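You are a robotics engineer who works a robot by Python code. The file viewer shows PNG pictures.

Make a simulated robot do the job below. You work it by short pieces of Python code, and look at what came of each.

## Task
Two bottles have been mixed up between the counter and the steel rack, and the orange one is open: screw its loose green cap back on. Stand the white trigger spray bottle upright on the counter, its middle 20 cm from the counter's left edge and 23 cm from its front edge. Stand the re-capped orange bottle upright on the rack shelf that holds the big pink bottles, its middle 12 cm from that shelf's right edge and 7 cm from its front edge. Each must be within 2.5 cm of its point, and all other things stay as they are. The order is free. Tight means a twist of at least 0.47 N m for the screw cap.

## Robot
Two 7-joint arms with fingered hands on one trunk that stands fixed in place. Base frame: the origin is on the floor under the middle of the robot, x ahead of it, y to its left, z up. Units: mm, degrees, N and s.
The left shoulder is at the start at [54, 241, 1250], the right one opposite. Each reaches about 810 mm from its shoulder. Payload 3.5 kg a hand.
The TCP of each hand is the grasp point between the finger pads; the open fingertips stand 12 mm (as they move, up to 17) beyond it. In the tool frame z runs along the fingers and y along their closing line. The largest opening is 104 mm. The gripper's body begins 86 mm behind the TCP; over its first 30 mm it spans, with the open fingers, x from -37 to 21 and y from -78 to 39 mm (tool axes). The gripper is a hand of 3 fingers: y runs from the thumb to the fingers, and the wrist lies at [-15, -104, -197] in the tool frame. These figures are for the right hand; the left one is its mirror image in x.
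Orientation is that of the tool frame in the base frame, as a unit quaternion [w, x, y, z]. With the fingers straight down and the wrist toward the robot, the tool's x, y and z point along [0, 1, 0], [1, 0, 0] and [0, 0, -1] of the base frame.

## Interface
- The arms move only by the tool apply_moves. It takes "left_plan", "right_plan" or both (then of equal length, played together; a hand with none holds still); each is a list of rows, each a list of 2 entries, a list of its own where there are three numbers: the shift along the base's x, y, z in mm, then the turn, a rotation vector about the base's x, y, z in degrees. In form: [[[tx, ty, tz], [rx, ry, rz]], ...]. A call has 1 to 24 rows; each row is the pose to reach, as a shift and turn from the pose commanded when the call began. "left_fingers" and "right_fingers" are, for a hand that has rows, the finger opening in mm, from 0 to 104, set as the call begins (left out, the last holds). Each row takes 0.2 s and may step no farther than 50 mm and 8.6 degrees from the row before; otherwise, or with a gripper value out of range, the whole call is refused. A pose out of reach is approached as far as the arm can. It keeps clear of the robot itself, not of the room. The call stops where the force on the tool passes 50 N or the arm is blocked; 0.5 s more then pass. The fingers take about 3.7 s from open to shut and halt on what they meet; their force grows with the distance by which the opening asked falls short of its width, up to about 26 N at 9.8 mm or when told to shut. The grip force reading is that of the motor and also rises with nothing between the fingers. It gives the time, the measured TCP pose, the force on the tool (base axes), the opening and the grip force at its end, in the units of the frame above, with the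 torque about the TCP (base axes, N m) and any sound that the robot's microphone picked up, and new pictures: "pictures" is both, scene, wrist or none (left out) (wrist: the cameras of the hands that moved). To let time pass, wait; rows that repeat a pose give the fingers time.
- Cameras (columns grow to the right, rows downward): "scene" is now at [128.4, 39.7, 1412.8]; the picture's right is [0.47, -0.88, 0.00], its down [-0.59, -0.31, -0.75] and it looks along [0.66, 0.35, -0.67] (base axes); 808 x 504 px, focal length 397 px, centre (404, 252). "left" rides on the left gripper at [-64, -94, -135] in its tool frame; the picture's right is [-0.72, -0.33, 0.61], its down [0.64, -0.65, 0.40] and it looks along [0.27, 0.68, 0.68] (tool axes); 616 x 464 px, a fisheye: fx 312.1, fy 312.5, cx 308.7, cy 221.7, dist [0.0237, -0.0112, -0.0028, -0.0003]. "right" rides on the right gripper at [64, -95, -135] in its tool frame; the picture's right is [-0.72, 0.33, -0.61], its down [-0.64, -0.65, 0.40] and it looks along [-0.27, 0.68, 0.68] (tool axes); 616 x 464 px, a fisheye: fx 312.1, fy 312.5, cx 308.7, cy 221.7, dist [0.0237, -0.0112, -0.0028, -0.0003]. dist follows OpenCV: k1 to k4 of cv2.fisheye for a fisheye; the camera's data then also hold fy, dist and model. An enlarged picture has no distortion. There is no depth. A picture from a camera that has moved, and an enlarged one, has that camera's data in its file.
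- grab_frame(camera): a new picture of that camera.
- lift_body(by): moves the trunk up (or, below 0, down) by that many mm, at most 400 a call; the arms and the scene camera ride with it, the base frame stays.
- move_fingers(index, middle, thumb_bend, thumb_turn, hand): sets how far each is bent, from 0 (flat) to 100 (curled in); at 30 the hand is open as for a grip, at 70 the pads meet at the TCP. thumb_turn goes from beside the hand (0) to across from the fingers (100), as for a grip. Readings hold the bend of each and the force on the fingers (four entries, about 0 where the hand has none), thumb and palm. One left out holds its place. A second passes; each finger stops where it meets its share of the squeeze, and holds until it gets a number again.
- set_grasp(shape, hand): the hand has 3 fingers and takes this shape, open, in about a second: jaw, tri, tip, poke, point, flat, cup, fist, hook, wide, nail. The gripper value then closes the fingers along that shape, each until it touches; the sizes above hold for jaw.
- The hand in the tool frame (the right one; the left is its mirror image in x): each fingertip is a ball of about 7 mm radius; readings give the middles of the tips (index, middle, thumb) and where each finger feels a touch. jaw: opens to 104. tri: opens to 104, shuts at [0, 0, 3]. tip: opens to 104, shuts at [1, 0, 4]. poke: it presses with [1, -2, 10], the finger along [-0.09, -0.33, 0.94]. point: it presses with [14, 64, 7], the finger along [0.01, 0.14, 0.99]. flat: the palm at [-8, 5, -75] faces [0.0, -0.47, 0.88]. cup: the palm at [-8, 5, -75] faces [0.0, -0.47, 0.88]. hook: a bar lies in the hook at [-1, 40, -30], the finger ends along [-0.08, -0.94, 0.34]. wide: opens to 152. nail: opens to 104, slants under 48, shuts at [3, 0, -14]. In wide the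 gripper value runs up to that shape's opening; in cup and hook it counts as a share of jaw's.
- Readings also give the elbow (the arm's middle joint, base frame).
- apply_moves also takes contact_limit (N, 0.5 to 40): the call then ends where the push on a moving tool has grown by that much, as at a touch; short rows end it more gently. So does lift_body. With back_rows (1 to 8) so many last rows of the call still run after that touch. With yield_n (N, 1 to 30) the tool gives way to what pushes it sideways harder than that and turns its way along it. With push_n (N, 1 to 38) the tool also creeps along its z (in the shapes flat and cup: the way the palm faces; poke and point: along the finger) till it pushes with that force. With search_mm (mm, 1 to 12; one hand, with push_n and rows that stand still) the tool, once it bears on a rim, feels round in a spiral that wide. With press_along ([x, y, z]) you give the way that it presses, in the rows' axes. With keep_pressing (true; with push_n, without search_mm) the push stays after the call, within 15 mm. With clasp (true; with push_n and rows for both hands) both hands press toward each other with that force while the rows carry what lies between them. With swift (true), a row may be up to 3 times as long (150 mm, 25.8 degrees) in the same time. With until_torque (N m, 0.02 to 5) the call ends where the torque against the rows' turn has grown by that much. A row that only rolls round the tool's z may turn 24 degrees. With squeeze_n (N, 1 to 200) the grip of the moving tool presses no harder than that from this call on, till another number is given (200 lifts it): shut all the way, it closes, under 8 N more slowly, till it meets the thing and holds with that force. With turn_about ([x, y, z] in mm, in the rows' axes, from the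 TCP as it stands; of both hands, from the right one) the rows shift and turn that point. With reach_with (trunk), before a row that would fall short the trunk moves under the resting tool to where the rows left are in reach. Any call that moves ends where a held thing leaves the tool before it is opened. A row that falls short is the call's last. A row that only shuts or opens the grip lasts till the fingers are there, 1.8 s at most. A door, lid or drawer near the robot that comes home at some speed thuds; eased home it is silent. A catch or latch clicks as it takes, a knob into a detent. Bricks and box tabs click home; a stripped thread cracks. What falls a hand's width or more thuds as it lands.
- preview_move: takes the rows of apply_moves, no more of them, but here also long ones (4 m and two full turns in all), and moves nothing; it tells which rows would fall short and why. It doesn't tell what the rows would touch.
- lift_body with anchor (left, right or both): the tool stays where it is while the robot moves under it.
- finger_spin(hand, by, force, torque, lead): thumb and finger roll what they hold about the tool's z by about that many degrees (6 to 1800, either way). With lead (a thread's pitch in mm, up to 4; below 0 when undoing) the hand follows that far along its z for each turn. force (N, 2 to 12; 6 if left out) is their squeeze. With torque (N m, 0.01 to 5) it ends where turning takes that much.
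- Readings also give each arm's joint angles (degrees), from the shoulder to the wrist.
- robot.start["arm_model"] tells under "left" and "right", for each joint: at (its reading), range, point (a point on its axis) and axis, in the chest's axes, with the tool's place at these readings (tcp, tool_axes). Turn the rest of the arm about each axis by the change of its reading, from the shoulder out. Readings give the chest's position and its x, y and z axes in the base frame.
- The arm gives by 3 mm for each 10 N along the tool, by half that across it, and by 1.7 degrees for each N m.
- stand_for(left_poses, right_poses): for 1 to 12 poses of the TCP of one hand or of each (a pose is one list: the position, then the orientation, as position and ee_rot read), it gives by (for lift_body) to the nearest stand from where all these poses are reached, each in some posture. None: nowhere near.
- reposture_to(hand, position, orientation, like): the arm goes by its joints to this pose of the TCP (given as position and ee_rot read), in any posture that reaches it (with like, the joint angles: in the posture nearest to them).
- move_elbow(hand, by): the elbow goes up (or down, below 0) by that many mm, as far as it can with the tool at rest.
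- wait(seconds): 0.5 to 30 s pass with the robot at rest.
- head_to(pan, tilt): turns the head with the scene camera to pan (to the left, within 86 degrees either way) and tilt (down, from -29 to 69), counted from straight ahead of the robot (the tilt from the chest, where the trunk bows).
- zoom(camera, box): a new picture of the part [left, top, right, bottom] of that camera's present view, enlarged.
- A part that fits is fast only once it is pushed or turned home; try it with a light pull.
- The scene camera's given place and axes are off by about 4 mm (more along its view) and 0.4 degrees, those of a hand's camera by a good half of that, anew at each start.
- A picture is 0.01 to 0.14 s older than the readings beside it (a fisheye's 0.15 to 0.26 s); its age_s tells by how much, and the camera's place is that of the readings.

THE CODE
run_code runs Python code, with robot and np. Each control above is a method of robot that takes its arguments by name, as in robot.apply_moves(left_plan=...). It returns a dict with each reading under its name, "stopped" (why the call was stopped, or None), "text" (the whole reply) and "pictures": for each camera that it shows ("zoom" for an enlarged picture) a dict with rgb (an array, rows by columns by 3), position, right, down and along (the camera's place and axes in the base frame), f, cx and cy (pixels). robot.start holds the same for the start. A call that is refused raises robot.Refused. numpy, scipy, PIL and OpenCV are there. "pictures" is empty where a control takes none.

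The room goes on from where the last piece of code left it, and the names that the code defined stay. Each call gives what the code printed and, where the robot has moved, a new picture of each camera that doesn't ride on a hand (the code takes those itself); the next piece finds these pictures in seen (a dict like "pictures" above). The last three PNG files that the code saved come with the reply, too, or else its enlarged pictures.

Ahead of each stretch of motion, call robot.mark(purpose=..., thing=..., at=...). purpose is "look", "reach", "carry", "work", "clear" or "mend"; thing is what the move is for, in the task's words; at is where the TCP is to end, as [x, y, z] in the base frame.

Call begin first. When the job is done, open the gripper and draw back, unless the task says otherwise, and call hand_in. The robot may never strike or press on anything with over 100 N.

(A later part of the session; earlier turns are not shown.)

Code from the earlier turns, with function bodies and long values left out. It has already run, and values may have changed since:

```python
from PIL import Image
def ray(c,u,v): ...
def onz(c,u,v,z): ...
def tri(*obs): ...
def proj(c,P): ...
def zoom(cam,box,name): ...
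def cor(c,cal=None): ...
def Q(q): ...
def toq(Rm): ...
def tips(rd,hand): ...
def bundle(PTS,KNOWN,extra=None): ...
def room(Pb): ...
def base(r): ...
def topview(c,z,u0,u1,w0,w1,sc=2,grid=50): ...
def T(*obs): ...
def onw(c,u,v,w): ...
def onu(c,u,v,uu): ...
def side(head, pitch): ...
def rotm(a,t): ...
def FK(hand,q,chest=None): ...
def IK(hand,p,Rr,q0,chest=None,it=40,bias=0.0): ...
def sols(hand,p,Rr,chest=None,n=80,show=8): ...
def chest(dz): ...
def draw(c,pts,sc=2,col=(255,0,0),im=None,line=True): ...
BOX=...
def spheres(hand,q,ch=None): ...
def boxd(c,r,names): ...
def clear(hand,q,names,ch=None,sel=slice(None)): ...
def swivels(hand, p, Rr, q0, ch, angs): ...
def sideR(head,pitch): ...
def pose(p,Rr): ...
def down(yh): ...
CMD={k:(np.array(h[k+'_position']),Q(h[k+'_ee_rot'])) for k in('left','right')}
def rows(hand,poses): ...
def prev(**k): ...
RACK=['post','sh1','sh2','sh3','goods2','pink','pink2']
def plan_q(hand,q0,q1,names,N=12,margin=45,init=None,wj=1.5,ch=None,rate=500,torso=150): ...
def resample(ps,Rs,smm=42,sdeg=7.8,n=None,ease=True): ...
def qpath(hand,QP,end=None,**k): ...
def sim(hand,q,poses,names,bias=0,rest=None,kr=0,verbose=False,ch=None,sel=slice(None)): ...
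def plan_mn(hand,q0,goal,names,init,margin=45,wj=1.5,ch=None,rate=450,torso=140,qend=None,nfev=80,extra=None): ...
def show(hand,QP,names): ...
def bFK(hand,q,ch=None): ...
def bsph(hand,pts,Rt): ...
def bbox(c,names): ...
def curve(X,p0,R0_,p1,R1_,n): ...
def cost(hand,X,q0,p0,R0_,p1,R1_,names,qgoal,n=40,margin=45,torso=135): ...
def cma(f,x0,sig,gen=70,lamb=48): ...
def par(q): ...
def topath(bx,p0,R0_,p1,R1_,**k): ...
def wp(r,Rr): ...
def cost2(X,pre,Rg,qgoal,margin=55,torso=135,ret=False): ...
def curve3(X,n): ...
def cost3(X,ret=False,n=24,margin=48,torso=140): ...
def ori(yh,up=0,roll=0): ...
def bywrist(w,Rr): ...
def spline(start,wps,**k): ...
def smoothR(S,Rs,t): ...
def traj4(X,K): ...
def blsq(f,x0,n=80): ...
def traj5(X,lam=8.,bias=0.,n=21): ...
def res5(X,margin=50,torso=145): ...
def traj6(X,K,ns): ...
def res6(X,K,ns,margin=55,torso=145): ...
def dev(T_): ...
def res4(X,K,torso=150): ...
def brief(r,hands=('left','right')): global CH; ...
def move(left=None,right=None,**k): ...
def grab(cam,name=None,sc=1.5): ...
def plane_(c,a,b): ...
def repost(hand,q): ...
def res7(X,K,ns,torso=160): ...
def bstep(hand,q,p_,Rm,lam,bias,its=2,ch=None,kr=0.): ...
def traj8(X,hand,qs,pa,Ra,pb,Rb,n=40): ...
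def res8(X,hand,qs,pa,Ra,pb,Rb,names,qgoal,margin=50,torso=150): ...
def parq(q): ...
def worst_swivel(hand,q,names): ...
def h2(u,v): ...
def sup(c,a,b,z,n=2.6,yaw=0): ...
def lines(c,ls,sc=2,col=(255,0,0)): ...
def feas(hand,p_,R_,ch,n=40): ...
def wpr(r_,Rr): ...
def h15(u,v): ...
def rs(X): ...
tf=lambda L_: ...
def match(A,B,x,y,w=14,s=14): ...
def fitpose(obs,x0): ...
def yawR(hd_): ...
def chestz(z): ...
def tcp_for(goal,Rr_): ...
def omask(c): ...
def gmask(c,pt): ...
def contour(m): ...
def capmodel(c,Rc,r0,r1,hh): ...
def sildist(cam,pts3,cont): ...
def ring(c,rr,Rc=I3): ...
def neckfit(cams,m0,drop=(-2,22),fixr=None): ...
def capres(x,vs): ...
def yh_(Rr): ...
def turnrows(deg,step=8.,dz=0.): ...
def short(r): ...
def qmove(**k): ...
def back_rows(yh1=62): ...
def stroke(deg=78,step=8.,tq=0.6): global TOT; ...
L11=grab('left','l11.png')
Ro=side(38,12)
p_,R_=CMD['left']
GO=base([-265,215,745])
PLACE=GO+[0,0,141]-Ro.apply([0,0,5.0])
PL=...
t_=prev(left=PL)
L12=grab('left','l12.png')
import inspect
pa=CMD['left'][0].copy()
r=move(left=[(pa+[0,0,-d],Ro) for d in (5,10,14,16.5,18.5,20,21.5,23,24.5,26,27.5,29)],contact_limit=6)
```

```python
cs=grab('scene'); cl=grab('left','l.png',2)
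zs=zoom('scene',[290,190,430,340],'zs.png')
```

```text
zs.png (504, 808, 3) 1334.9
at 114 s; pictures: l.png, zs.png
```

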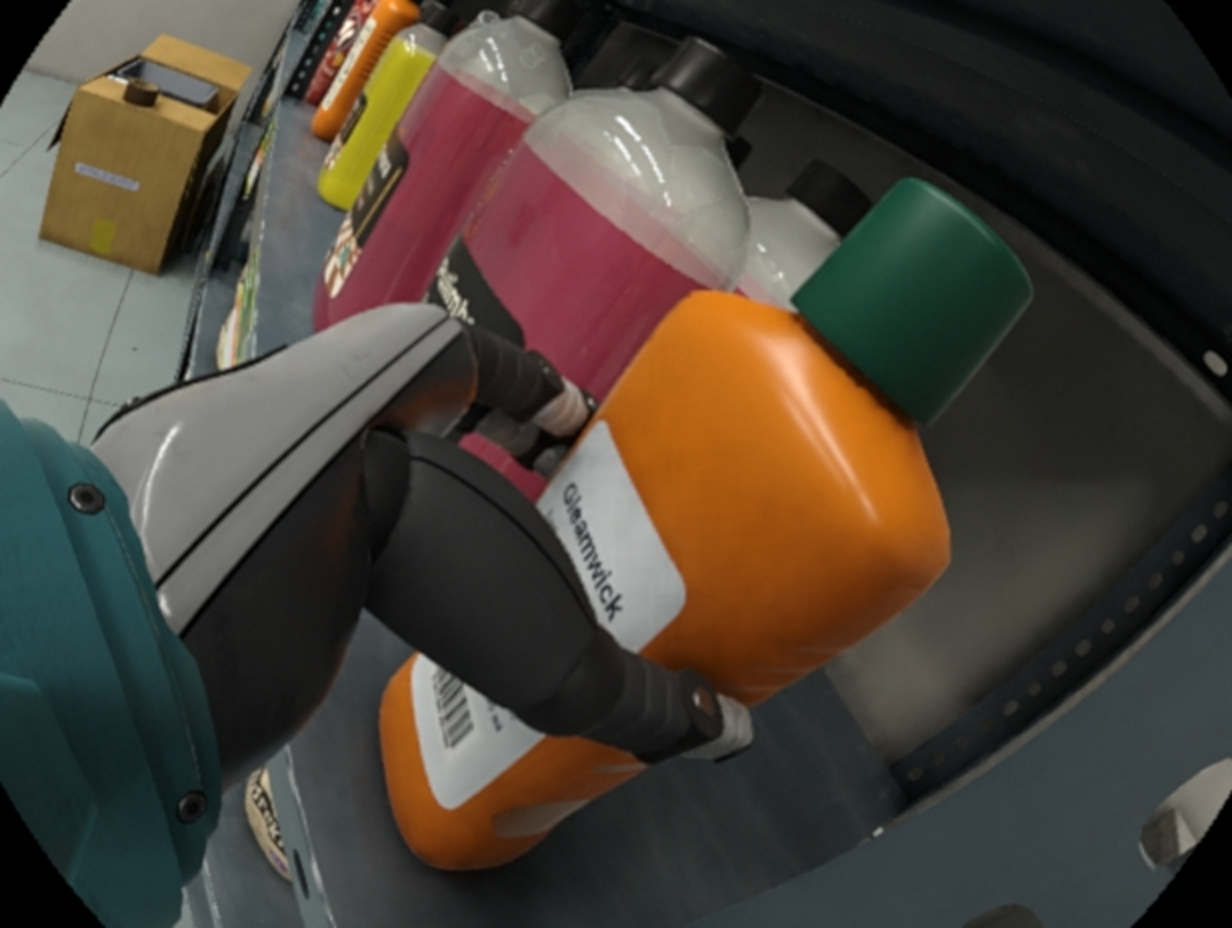

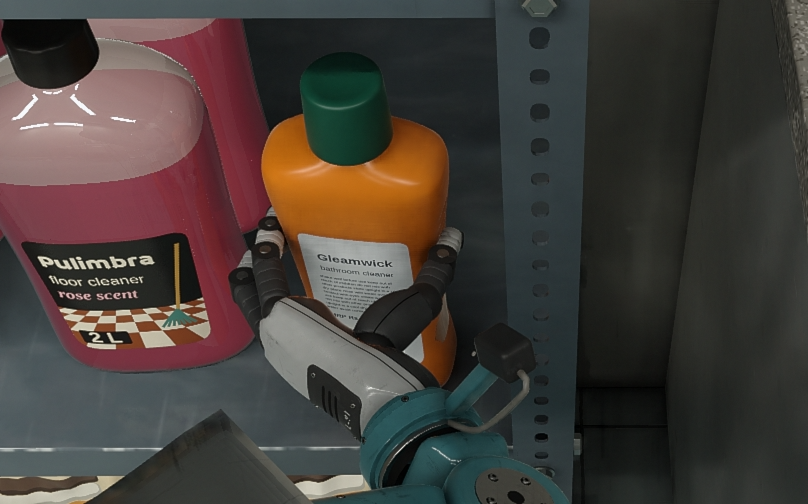

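```python
print('cap top',T((zs,342,80),(cl,*h2(975,230))))
for p_ in ((287,748),(310,850),(332,922),(255,290),(268,180)):
    print('front edge',room(onz(cor(cl),*h2(*p_),744)).round(1))
for p_ in ((20,448),(150,448),(300,449)):
    print('front edge scene',room(onz(cor(zs),*p_,744)).round(1))
print('tips',room(tips(r,'left')).round(1))
seg=lambda a,b: base(np.linspace(a,b,40))
L=[seg([-900,145,744],[-145,145,744]),seg([-145,145,744],[-145,600,744]),sup((-265,212),46,28,748,yaw=-7),sup((-265,212),46,28,760,yaw=-7),sup((-265,215),25,25,744,n=2)]
Image.fromarray(lines(cl,L)).save('l.png'); Image.fromarray(lines(zs,L,sc=1.5)).save('zs.png')
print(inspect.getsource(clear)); 
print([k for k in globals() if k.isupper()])
```

```text
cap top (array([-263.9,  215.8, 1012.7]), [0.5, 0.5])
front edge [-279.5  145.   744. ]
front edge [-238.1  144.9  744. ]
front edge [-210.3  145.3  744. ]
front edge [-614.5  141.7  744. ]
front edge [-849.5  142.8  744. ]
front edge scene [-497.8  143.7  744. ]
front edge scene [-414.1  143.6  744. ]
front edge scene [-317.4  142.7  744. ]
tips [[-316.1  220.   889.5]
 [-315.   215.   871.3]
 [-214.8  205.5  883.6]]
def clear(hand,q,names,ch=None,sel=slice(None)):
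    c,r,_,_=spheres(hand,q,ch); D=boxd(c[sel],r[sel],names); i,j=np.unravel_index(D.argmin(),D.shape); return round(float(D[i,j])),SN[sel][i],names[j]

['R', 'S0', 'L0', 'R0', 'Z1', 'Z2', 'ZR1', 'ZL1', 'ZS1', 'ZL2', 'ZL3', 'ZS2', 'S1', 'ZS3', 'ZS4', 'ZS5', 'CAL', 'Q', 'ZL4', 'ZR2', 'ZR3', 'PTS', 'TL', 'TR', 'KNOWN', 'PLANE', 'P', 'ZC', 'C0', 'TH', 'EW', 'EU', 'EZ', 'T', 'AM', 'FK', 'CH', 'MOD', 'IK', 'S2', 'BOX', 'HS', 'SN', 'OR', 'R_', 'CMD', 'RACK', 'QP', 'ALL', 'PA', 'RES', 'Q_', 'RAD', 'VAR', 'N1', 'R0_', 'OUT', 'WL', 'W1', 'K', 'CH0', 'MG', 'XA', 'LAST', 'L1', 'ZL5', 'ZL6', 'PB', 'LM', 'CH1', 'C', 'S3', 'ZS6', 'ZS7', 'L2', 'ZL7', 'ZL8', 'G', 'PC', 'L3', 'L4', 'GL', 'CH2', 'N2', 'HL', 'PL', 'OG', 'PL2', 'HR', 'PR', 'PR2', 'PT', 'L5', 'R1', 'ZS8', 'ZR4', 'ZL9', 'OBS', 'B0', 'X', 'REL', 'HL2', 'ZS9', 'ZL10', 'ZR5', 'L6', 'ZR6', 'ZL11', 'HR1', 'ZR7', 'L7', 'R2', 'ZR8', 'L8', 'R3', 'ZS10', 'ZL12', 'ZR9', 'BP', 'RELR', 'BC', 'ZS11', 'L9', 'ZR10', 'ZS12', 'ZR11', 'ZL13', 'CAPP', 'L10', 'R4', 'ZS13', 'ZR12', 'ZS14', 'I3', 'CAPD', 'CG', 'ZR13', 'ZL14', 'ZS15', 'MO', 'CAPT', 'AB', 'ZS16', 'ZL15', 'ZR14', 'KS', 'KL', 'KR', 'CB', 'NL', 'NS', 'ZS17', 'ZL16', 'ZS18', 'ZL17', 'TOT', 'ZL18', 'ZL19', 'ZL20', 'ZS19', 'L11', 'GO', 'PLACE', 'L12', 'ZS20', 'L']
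at 114 s; pictures: l.png, zs.png
```

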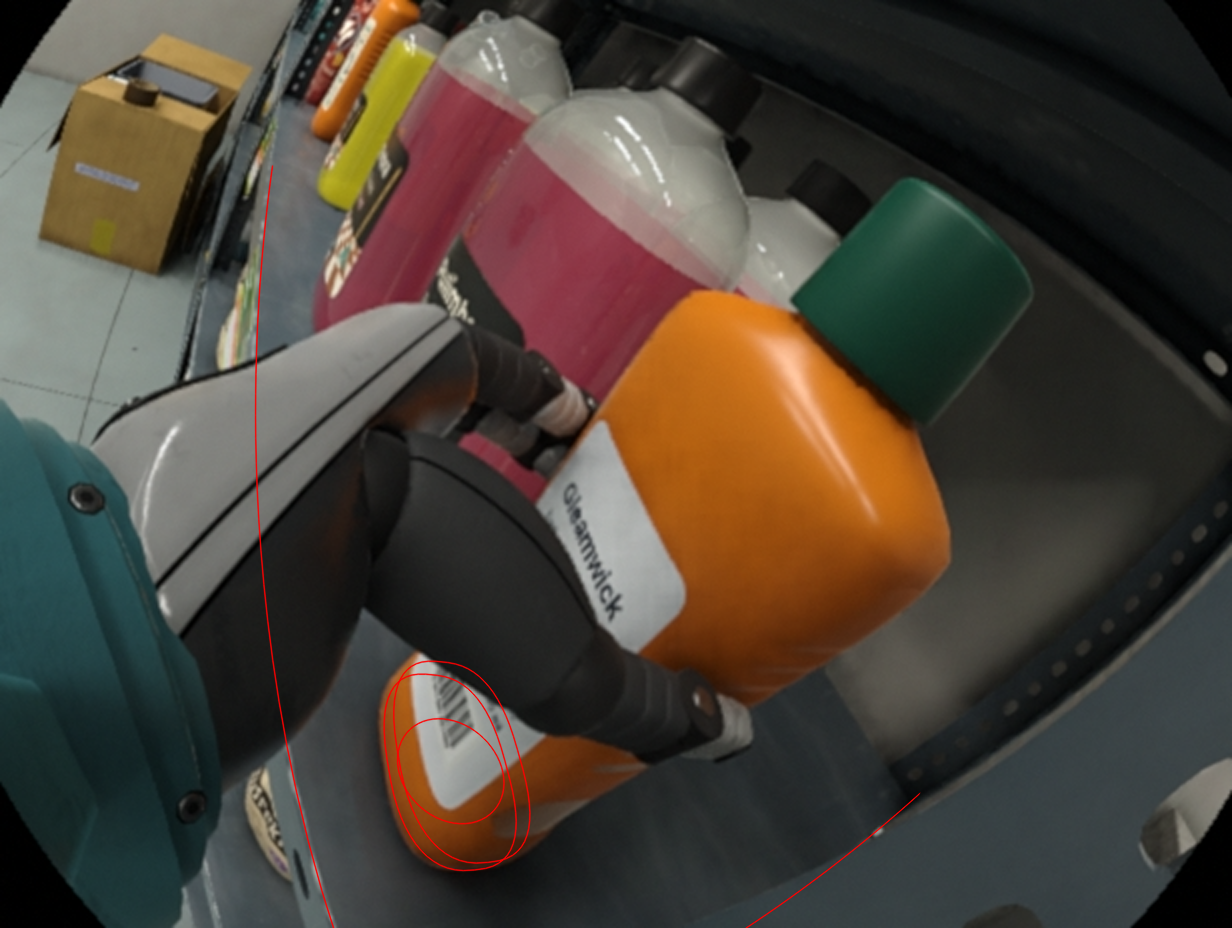

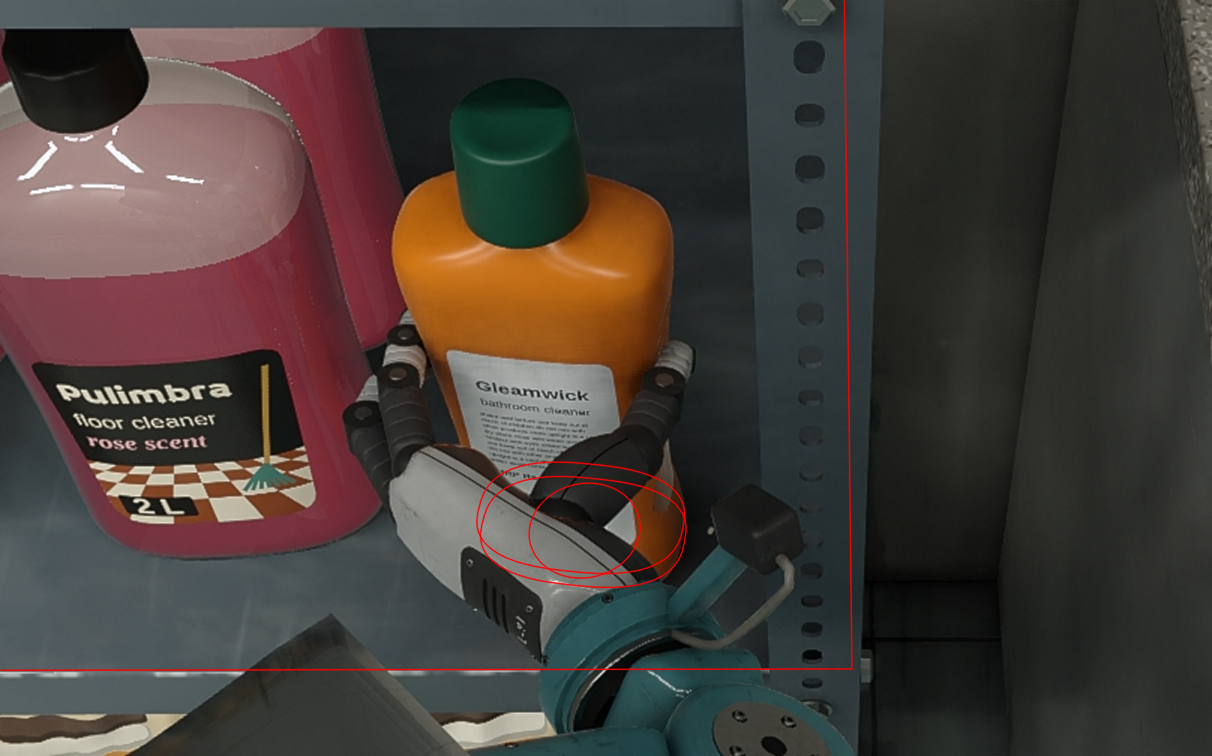

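```python
OUTP=base([-285,50,915])
robot.mark(purpose="clear",thing="re-capped orange bottle",at=[float(x) for x in OUTP])
pa=CMD['left'][0].copy()
r=move(left=[(pa+[0,0,-1.5],Ro)],left_fingers=104)
print(r['text'])
print('tips',room(tips(r,'left')).round(1))
cl=grab('left','l.png',2); zs=zoom('scene',[290,190,430,340],'zs.png')
```

```text
t 114.9 stopped None chest [13.0, -1.4, 1379.3] [0.0307, 0.0, 0.9995]
  >> left_touch: [-, -, [-0.9, -47.2, 2.0]]
  >> left joints allow a turn about the tool's z of: [220.0, -80.0]
left room [-265.2  210.2  883.7] err [1.7 1.3 0.4] [-0.1 -0.1 -0.2] F [-0.1, 0.2, -0.4] T [0.04, -0.02, -0.03] gap 87.6 0.2 [0.2, 0.1, 0.0, 0.0, 0.6, 0.0]
   q [-2.3, 16.1, -23.5, 66.6, 114.8, 86.7, 25.5] elbow [-373. -107. 1083.]
time_s: 114.9
left_position: [339.7, 460.3, 883.7]
left_ee_rot: [0.596, -0.253, 0.735, 0.203]
left_wrist_force: [-0.1, 0.2, -0.4]
left_torque: [0.04, -0.02, -0.03]
left_finger_gap: 87.6
left_finger_force: 0.2
left_shape: jaw
left_bend: [35.0, 35.0, 37.0, 98.0]
left_finger forces: [0.2, 0.1, 0.0, 0.0, 0.6, 0.0]
left_fingertips: [[-5.7, 54.3, 4.6], [11.6, 51.3, 4.6], [-0.3, -53.9, 2.3]]
left_touch: [-, -, [-0.9, -47.2, 2.0]]
left_joint angles: [-2.3, 16.1, -23.5, 66.6, 114.8, 86.7, 25.5]
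left_elbow: [38.4, 313.6, 1082.8]
right_position: [462.3, -4.3, 1265.1]
right_ee_rot: [0.0, 0.682, 0.731, 0.001]
right_wrist_force: [-0.4, -0.5, 0.0]
right_torque: [0.02, 0.04, -0.02]
right_finger_gap: 71.3
right_finger_force: 0.0
right_shape: jaw
right_bend: [42.0, 42.0, 43.0, 99.0]
right_finger forces: [0.0, 0.0, 0.0, 0.0, 0.0, 0.0]
right_fingertips: [[7.1, 42.9, 4.0], [-10.4, 42.5, 4.2], [-0.3, -45.1, 3.3]]
right_joint angles: [102.1, 17.4, -85.6, 104.9, -115.3, 90.2, -97.2]
right_elbow: [322.3, -300.6, 1433.8]
left joints allow a turn about the tool's z of: [220.0, -80.0]
trunk travel left (down, up): [-473.0, 281.0]
chest position: [13.0, -1.4, 1379.3]
chest axes: [[0.9995, 0.0, -0.0307], [0.0, 1.0, 0.0], [0.0307, 0.0, 0.9995]]
head pan, tilt: [44.9, 52.0]
tips [[-318.4  222.5  888.1]
 [-315.8  218.5  871.2]
 [-211.4  206.   883.7]]
zs.png (504, 808, 3) 1334.9
at 116 s; pictures: scene, l.png, zs.png
```

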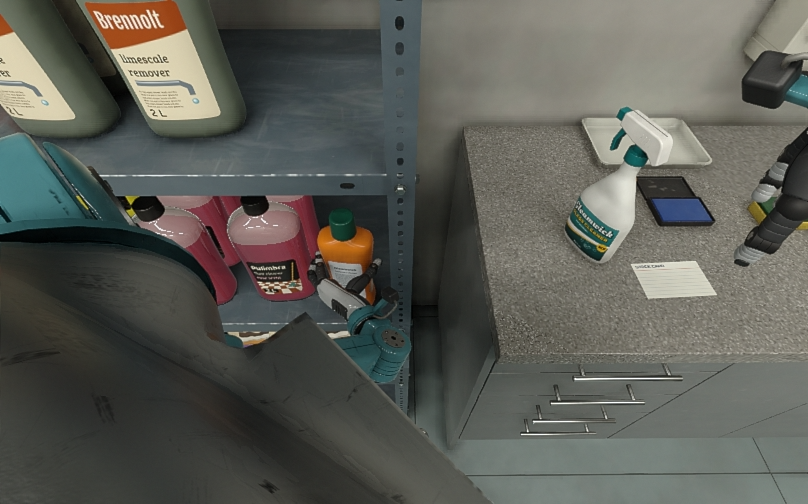

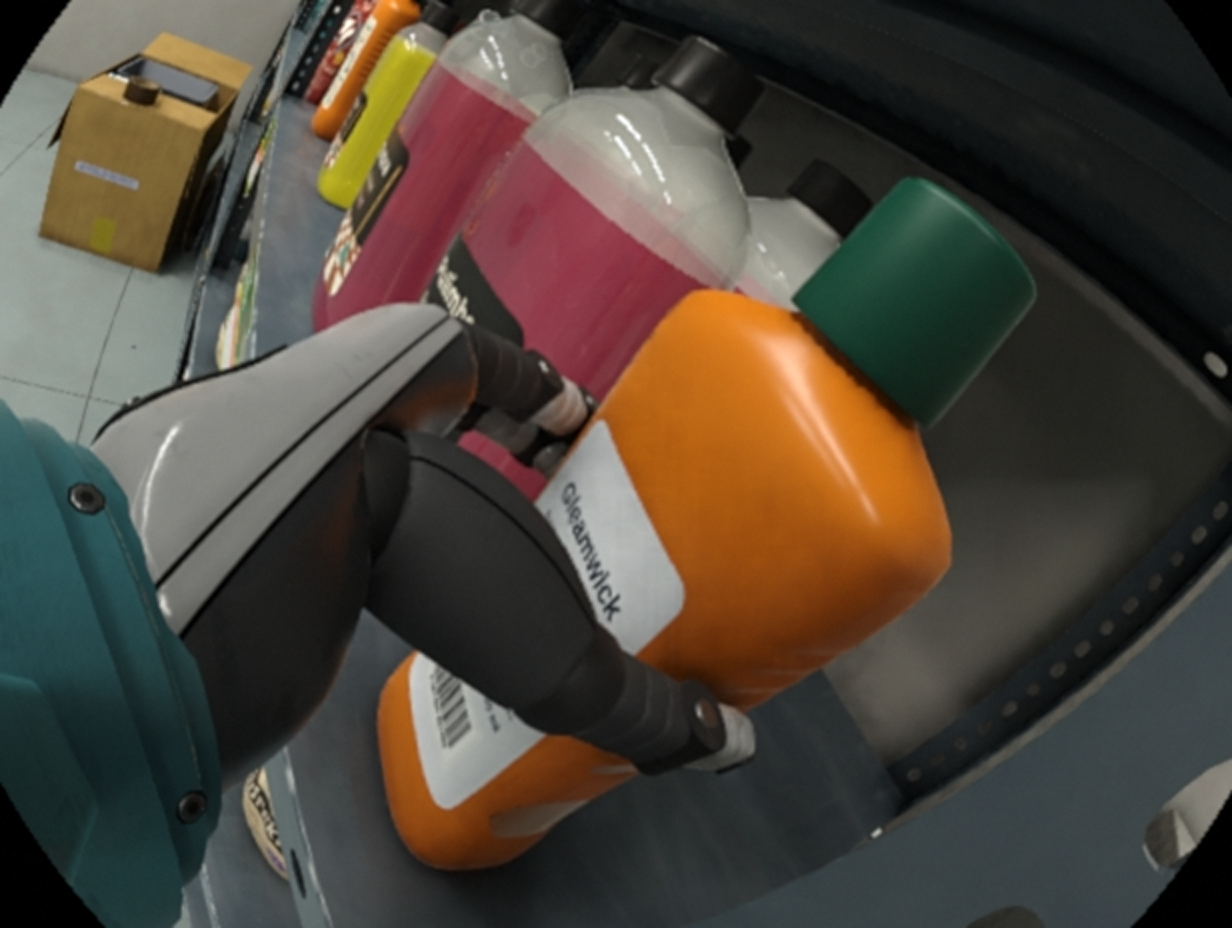

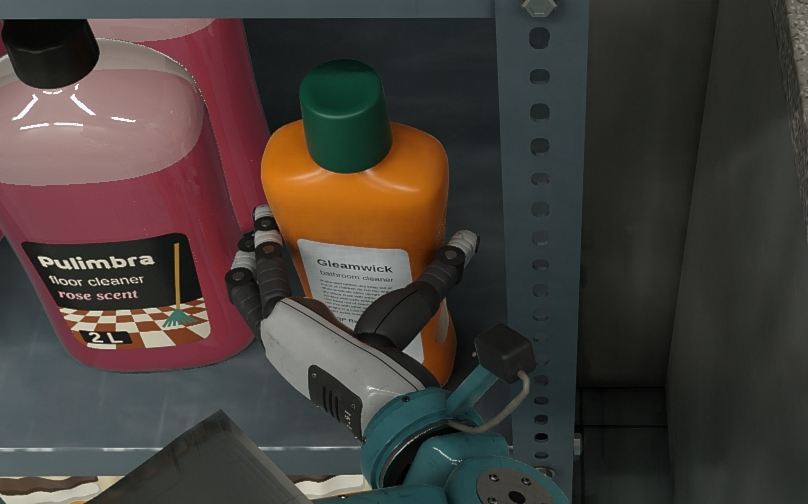

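```python
g=robot.grab_frame(camera='left'); print(g.keys()); print(g['text'])
cl=grab('left','l.png',2); zs=zoom('scene',[300,200,400,310],'zs.png')
print(BOX.keys(), RACK)
pa=CMD['left'][0].copy()
hd=np.array([np.cos(np.radians(38)),np.sin(np.radians(38)),0]); yl=Ro.apply([0,1,0])
path=[(pa-hd*d+yl*s+[0,0,h],Ro) for d,s,h in ((4,0,0),(10,0,0),(19,0,0),(31,0.5,0),(46,3,1),(66,6,4),(90,9,9),(116,10,16),(140,10,23),(157,10,28),(165,10,30))]
print(room(np.array([p for p,_ in path])).round(0))
q=np.array(r['left_joint angles'])
o=sim('left',q,path,list(RACK),bias=4.5,verbose=True)
print(prev(left=path))
```

```text
dict_keys(['stopped', 'text', 'taken', 'pictures'])
taken
zs.png (504, 808, 3) 1820.4
dict_keys(['post', 'sh0', 'sh1', 'sh2', 'sh3', 'goods2', 'pink', 'pink2', 'counter', 'orange_lo', 'orange_up', 'orange_neck', 'cap', 'stamp', 'spray', 'sprayhead', 'rackall', 'rhand', 'orange', 'held']) ['post', 'sh1', 'sh2', 'sh3', 'goods2', 'pink', 'pink2']
[[-266.  204.  883.]
 [-267.  198.  883.]
 [-268.  189.  883.]
 [-270.  177.  883.]
 [-274.  163.  884.]
 [-279.  143.  887.]
 [-285.  120.  892.]
 [-289.   94.  899.]
 [-292.   70.  906.]
 [-294.   53.  911.]
 [-295.   45.  913.]]
0 [ -4.  15. -22.  67. 113.  86.  25.] tcp [-266.  204.  883.] elb [-374. -116. 1084.] (19, 'th3', 'post') 0
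1 [ -5.  14. -21.  68. 112.  86.  25.] tcp [-267.  198.  883.] elb [-374. -123. 1083.] (18, 'th3', 'post') 0
2 [ -6.  13. -20.  69. 110.  86.  25.] tcp [-268.  189.  883.] elb [-376. -132. 1082.] (18, 'th3', 'post') 0
3 [ -8.  12. -19.  71. 108.  86.  25.] tcp [-270.  177.  883.] elb [-379. -143. 1081.] (20, 'th3', 'post') 0
4 [-11.  11. -18.  73. 106.  86.  24.] tcp [-274.  163.  884.] elb [-385. -156. 1082.] (24, 'th3', 'post') 0
5 [-14.  10. -17.  76. 104.  87.  24.] tcp [-279.  143.  887.] elb [-393. -172. 1084.] (30, 'th3', 'post') 0
6 [-18.   8. -17.  80. 102.  88.  24.] tcp [-285.  120.  892.] elb [-403. -191. 1087.] (42, 'th3', 'post') 0
7 [-22.   7. -17.  84. 100.  89.  24.] tcp [-289.   94.  899.] elb [-411. -211. 1092.] (61, 'th3', 'post') 0
8 [-25.   5. -18.  87.  97.  90.  24.] tcp [-292.   70.  906.] elb [-417. -230. 1098.] (82, 'th3', 'post') 0
9 [-28.   4. -18.  89.  95.  91.  24.] tcp [-294.   53.  911.] elb [-421. -243. 1103.] (97, 'th3', 'post') 0
10 [-29.   3. -18.  90.  94.  91.  24.] tcp [-295.   45.  913.] elb [-422. -251. 1105.] (104, 'th3', 'post') 0
bias 4.5 kr 0 end [-29.   3. -18.  90.  94.  91.  24.] elbow [-422. -251. 1105.] worst (18, 'th3', 'post', 2) err 0
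every row is in reach
at 119 s; pictures: scene, l.png, zs.png
```

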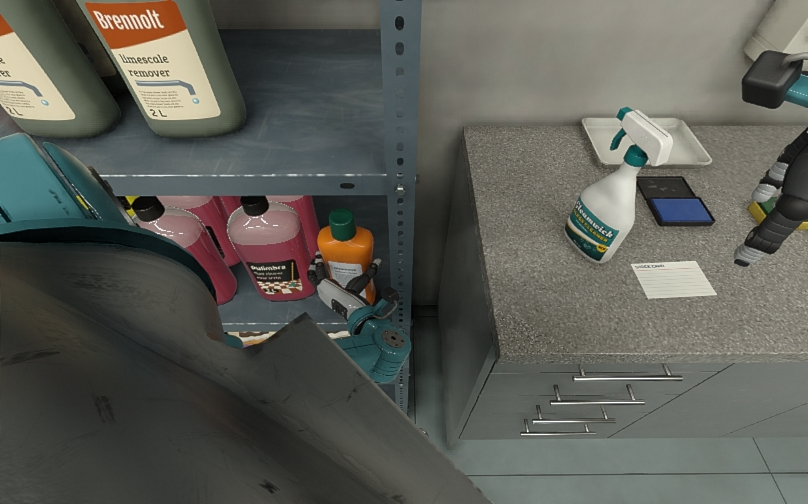

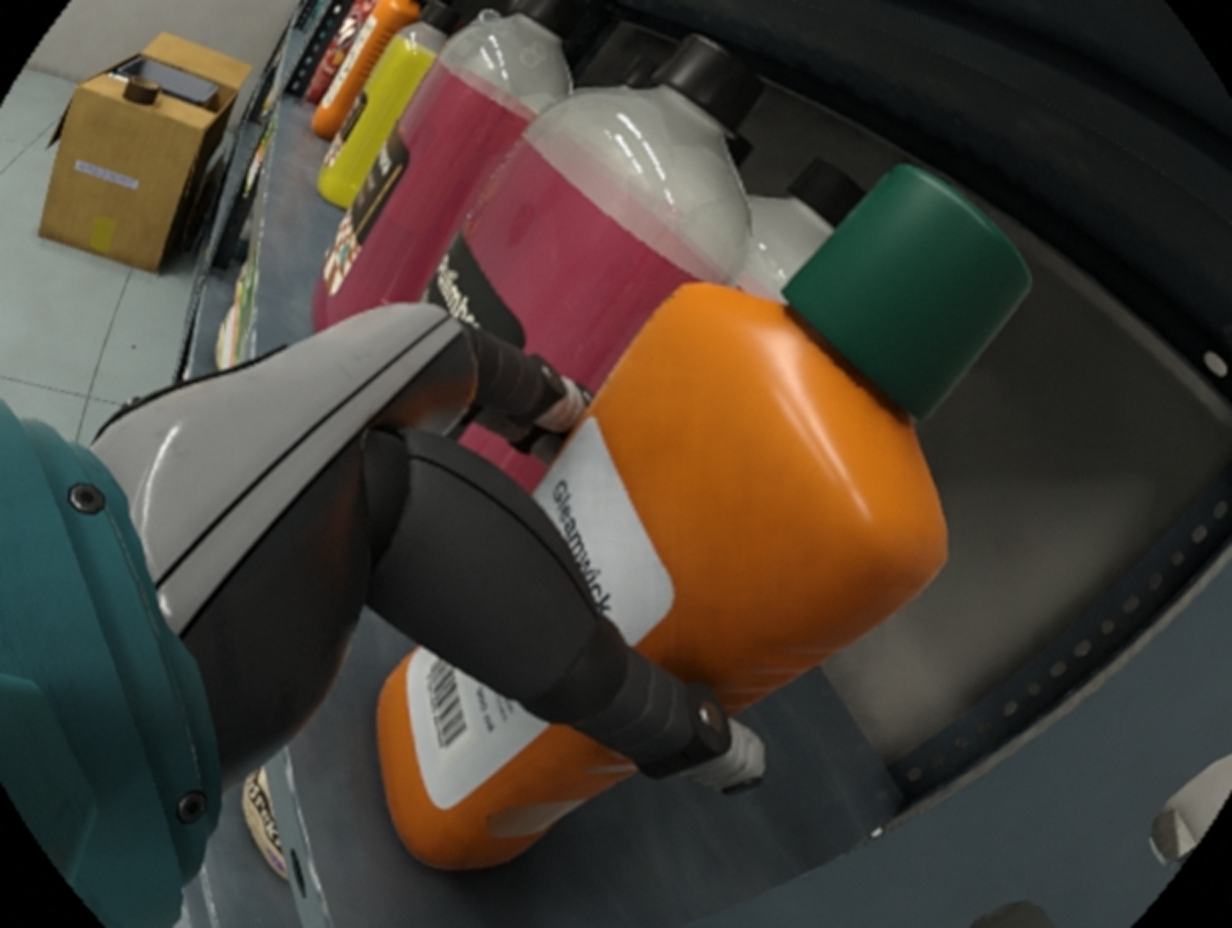

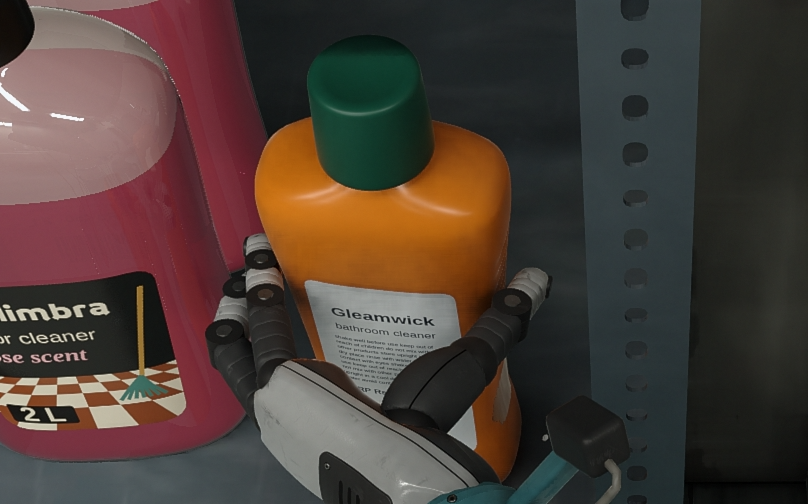

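```python
robot.mark(purpose="clear",thing="re-capped orange bottle",at=[float(x) for x in path[-1][0]])
r=move(left=path)
print(r['text'])
cl=grab('left','l.png',2); zs=zoom('scene',[290,190,430,340],'zs.png'); zs2=zoom('scene',[450,90,790,380],'zs2.png')
```

```text
t 121.3 stopped None chest [13.1, -1.4, 1379.2] [0.0308, 0.0, 0.9995]
  >> left joints allow a turn about the tool's z of: [210.0, -210.0]
left room [-295.3   46.9  912.9] err [ 0.8  1.2 -0.4] [-0.2 -0.  -0.1] F [0.9, -0.2, -0.9] T [-0.01, -0.01, -0.01] gap 96.9 0.1 [0.0, 0.0, 0.0, 0.0, 0.0, 0.0]
   q [-24.4, 12.7, -30.0, 89.7, 104.9, 101.8, 25.5] elbow [-441. -207. 1100.]
time_s: 121.3
left_position: [202.6, 366.5, 912.9]
left_ee_rot: [0.595, -0.253, 0.735, 0.203]
left_wrist_force: [0.9, -0.2, -0.9]
left_torque: [-0.01, -0.01, -0.01]
left_finger_gap: 96.9
left_finger_force: 0.1
left_shape: jaw
left_bend: [30.0, 30.0, 34.0, 97.0]
left_finger forces: [0.0, 0.0, 0.0, 0.0, 0.0, 0.0]
left_fingertips: [[-6.1, 58.8, 2.1], [11.1, 59.7, 4.2], [0.7, -57.8, 2.1]]
left_joint angles: [-24.4, 12.7, -30.0, 89.7, 104.9, 101.8, 25.5]
left_elbow: [-79.6, 291.0, 1100.1]
right_position: [462.3, -4.4, 1265.2]
right_ee_rot: [0.0, 0.682, 0.731, 0.001]
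right_wrist_force: [0.5, -0.1, -0.3]
right_torque: [-0.03, 0.02, 0.02]
right_finger_gap: 71.3
right_finger_force: 0.1
right_shape: jaw
right_bend: [42.0, 42.0, 43.0, 99.0]
right_finger forces: [0.1, 0.0, 0.0, 0.0, 0.1, 0.0]
right_fingertips: [[7.1, 42.9, 4.0], [-10.4, 42.5, 4.2], [-0.3, -45.1, 3.3]]
right_joint angles: [102.2, 17.4, -85.6, 104.9, -115.3, 90.3, -97.2]
right_elbow: [322.3, -300.6, 1433.8]
left joints allow a turn about the tool's z of: [210.0, -210.0]
trunk travel left (down, up): [-473.0, 281.0]
chest position: [13.1, -1.4, 1379.2]
chest axes: [[0.9995, 0.0, -0.0308], [0.0, 1.0, 0.0], [0.0308, 0.0, 0.9995]]
head pan, tilt: [44.9, 52.0]
zs.png (504, 808, 3) 1334.9
zs2.png (504, 808, 3) 690.5
at 122 s; pictures: scene, l.png, zs.png, zs2.png
```

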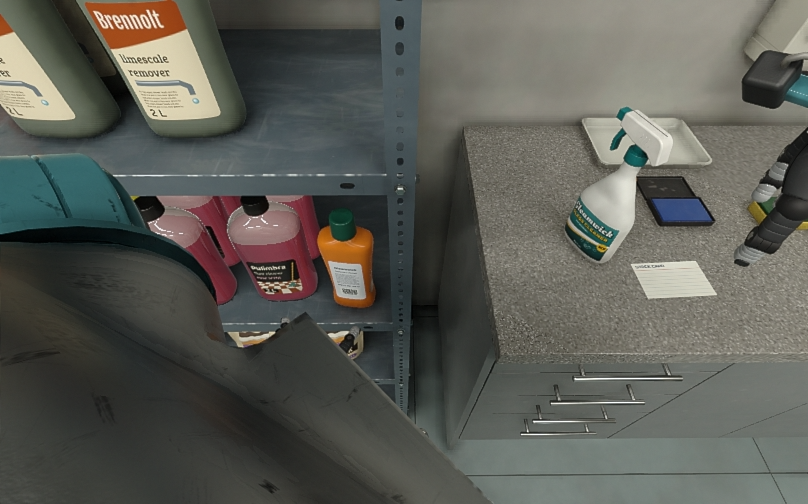

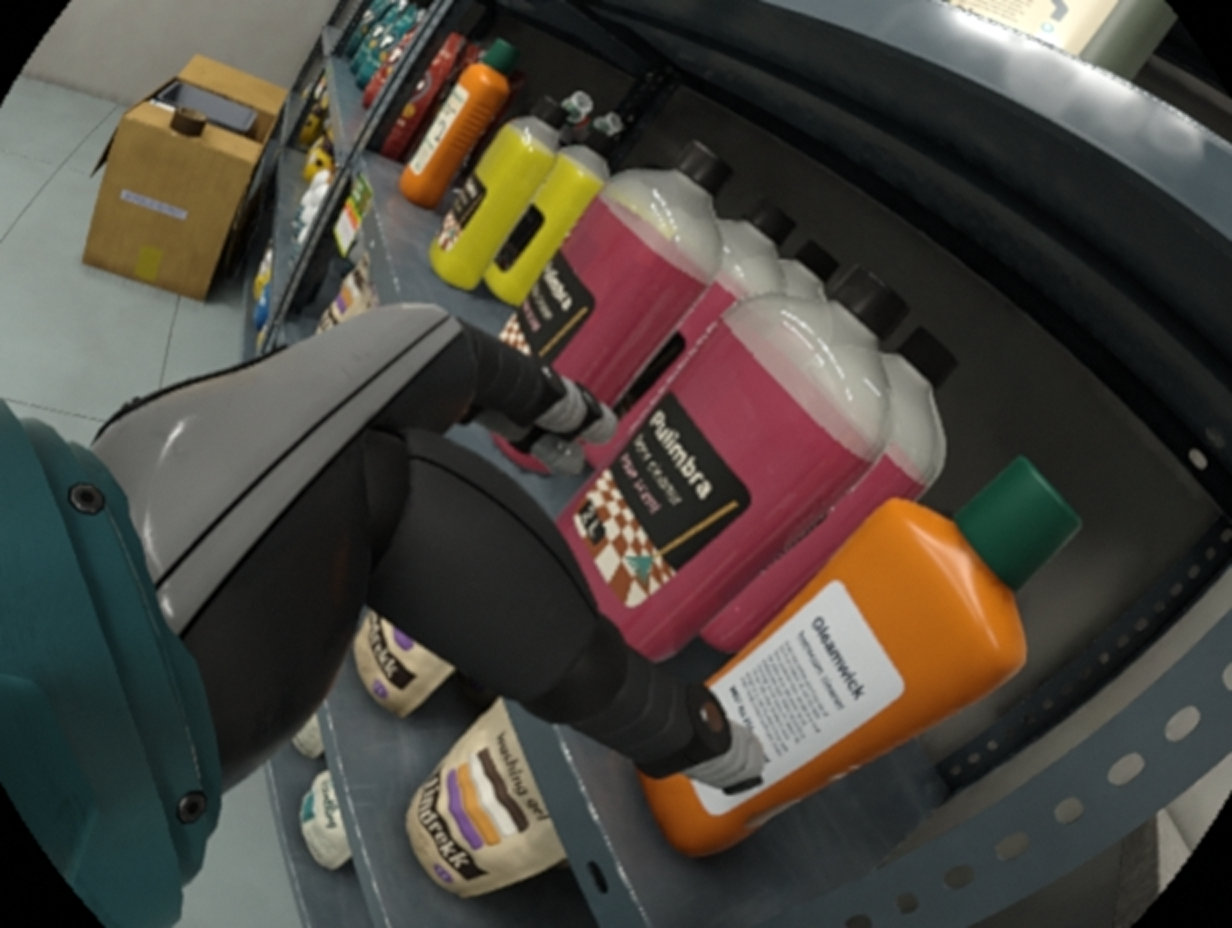

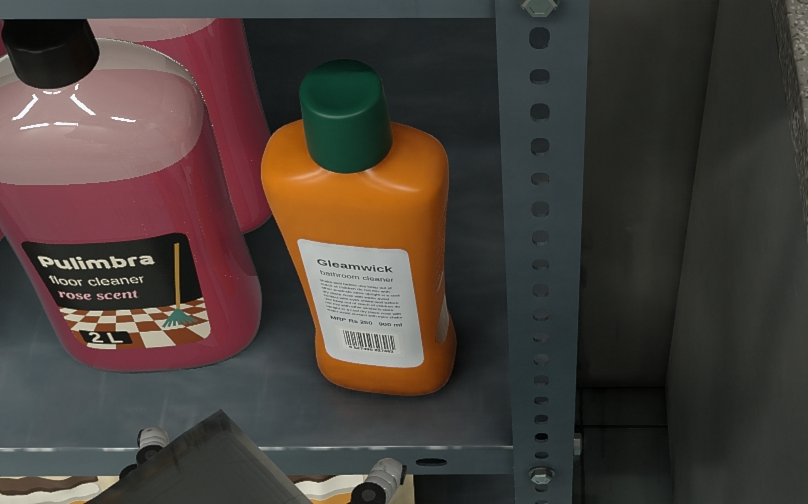

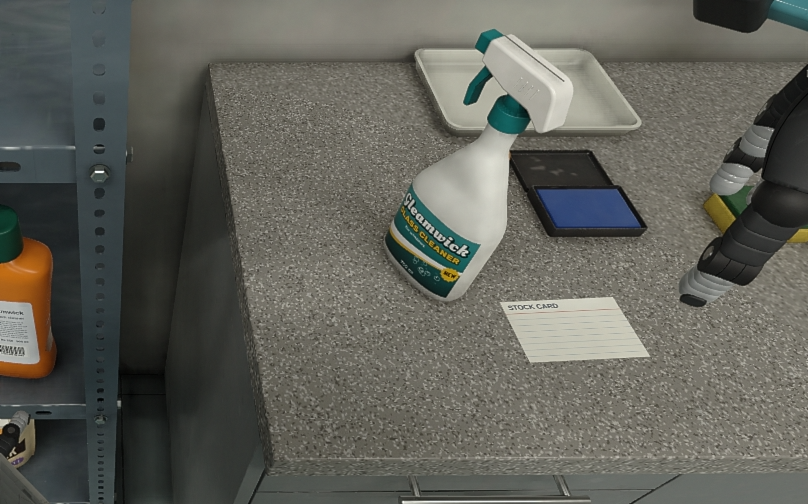

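```python
cl=grab('left'); cs=grab('scene'); cr=grab('right')
print('orange cap top',T((zs,341,88),(cl,*h2(1052,487))))
print('orange cap on z',room(onz(cor(zs),341,88,1012)).round(1))
for p_ in ((210,66),(240,260),(271,455),(450,458),(700,458)):
    print('counter edge',room(onz(cor(zs2),*p_,914)).round(1))
L1_=[seg([-900,145,744],[-145,145,744]),seg([-145,145,744],[-145,600,744]),sup((-265,211),46,28,750,yaw=-7),seg([-265,215,744],[-265,215,1012])]
L2_=[seg([0,0,914],[600,0,914]),seg([0,0,914],[0,600,914]),sup((200,230),25,25,914,n=2),seg([200,230,914],[200,230,1150])]
a=lines(zs,L1_,sc=1); b=lines(zs2,L2_,sc=1)
Image.fromarray(np.vstack([a,b])).save('check.png')
Image.fromarray(lines(cr,L2_,sc=1.5)).save('r.png')
ims=[]
for nm in ('S0','S1','S2'):
    v=globals()[nm]
    if isinstance(v,dict) and 'rgb' in v: ims.append(v['rgb'])
ims=(ims+[cs['rgb']]*4)[:3]+[cs['rgb']]
Image.fromarray(np.vstack([np.hstack(ims[:2]),np.hstack(ims[2:])])).save('cmp.png')
```

```text
orange cap top (array([-263.5,  211.5, 1010.9]), [1.1, 1.1])
orange cap on z [-264.4  210.4 1012. ]
counter edge [ -2.1 604.7 914. ]
counter edge [ -2.8 238.1 914. ]
counter edge [ -2.4   3.6 914. ]
counter edge [163.3   0.4 914. ]
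counter edge [395.9  -0.  914. ]
at 125 s; pictures: check.png, r.png, cmp.png
```

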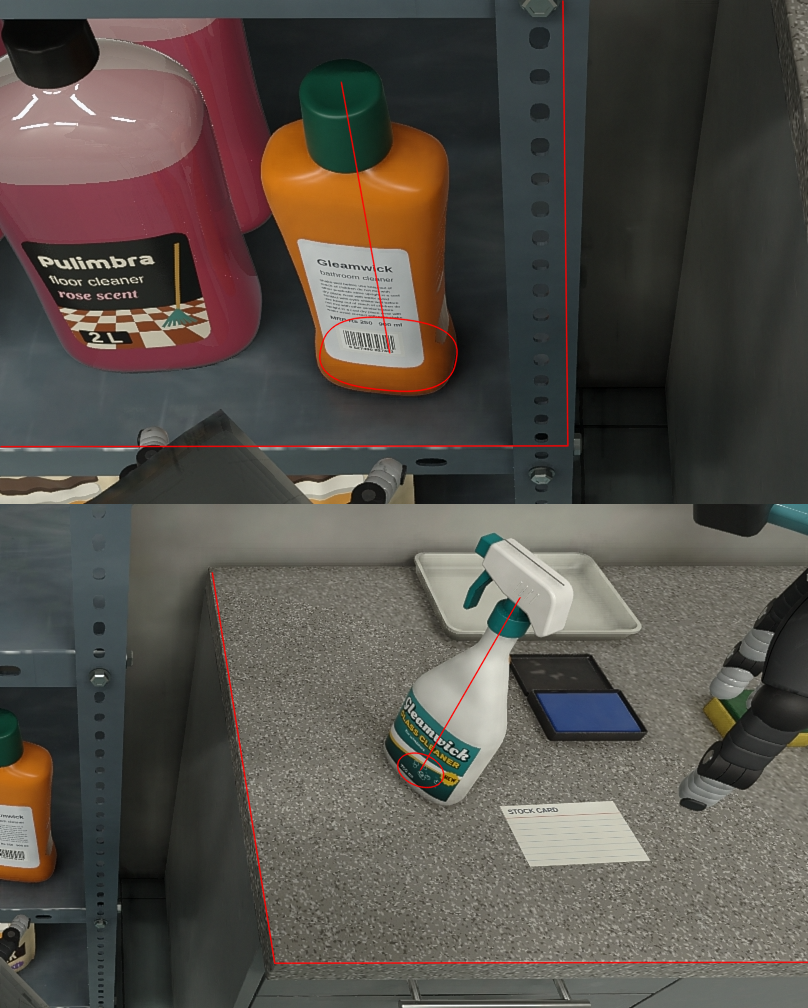

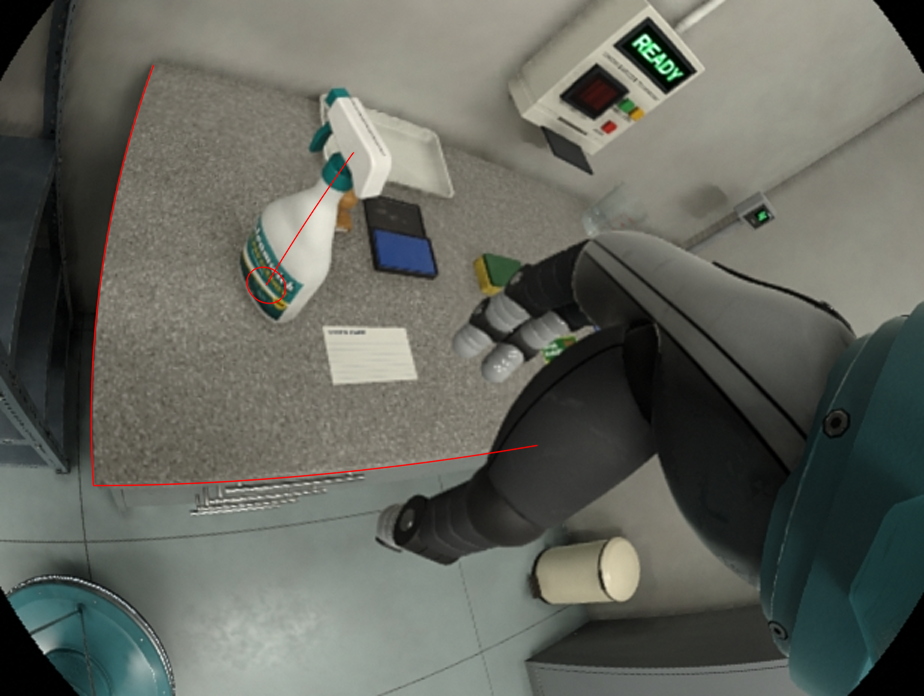

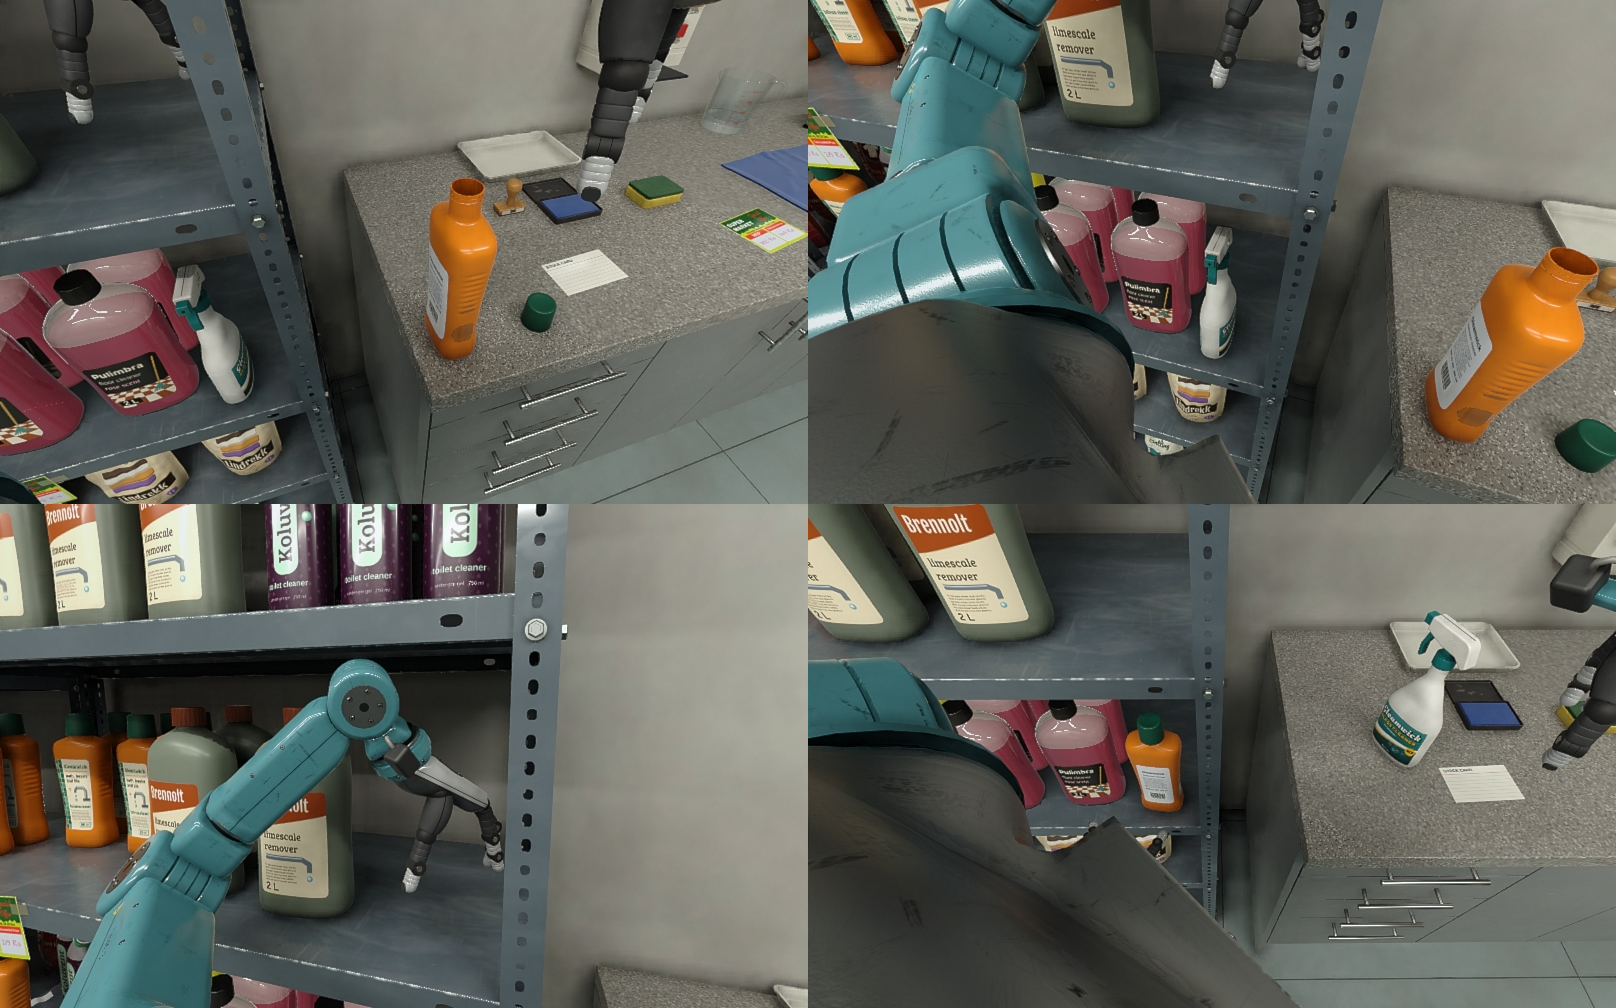

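Request:
hand_in()

```text
Handed in.
```

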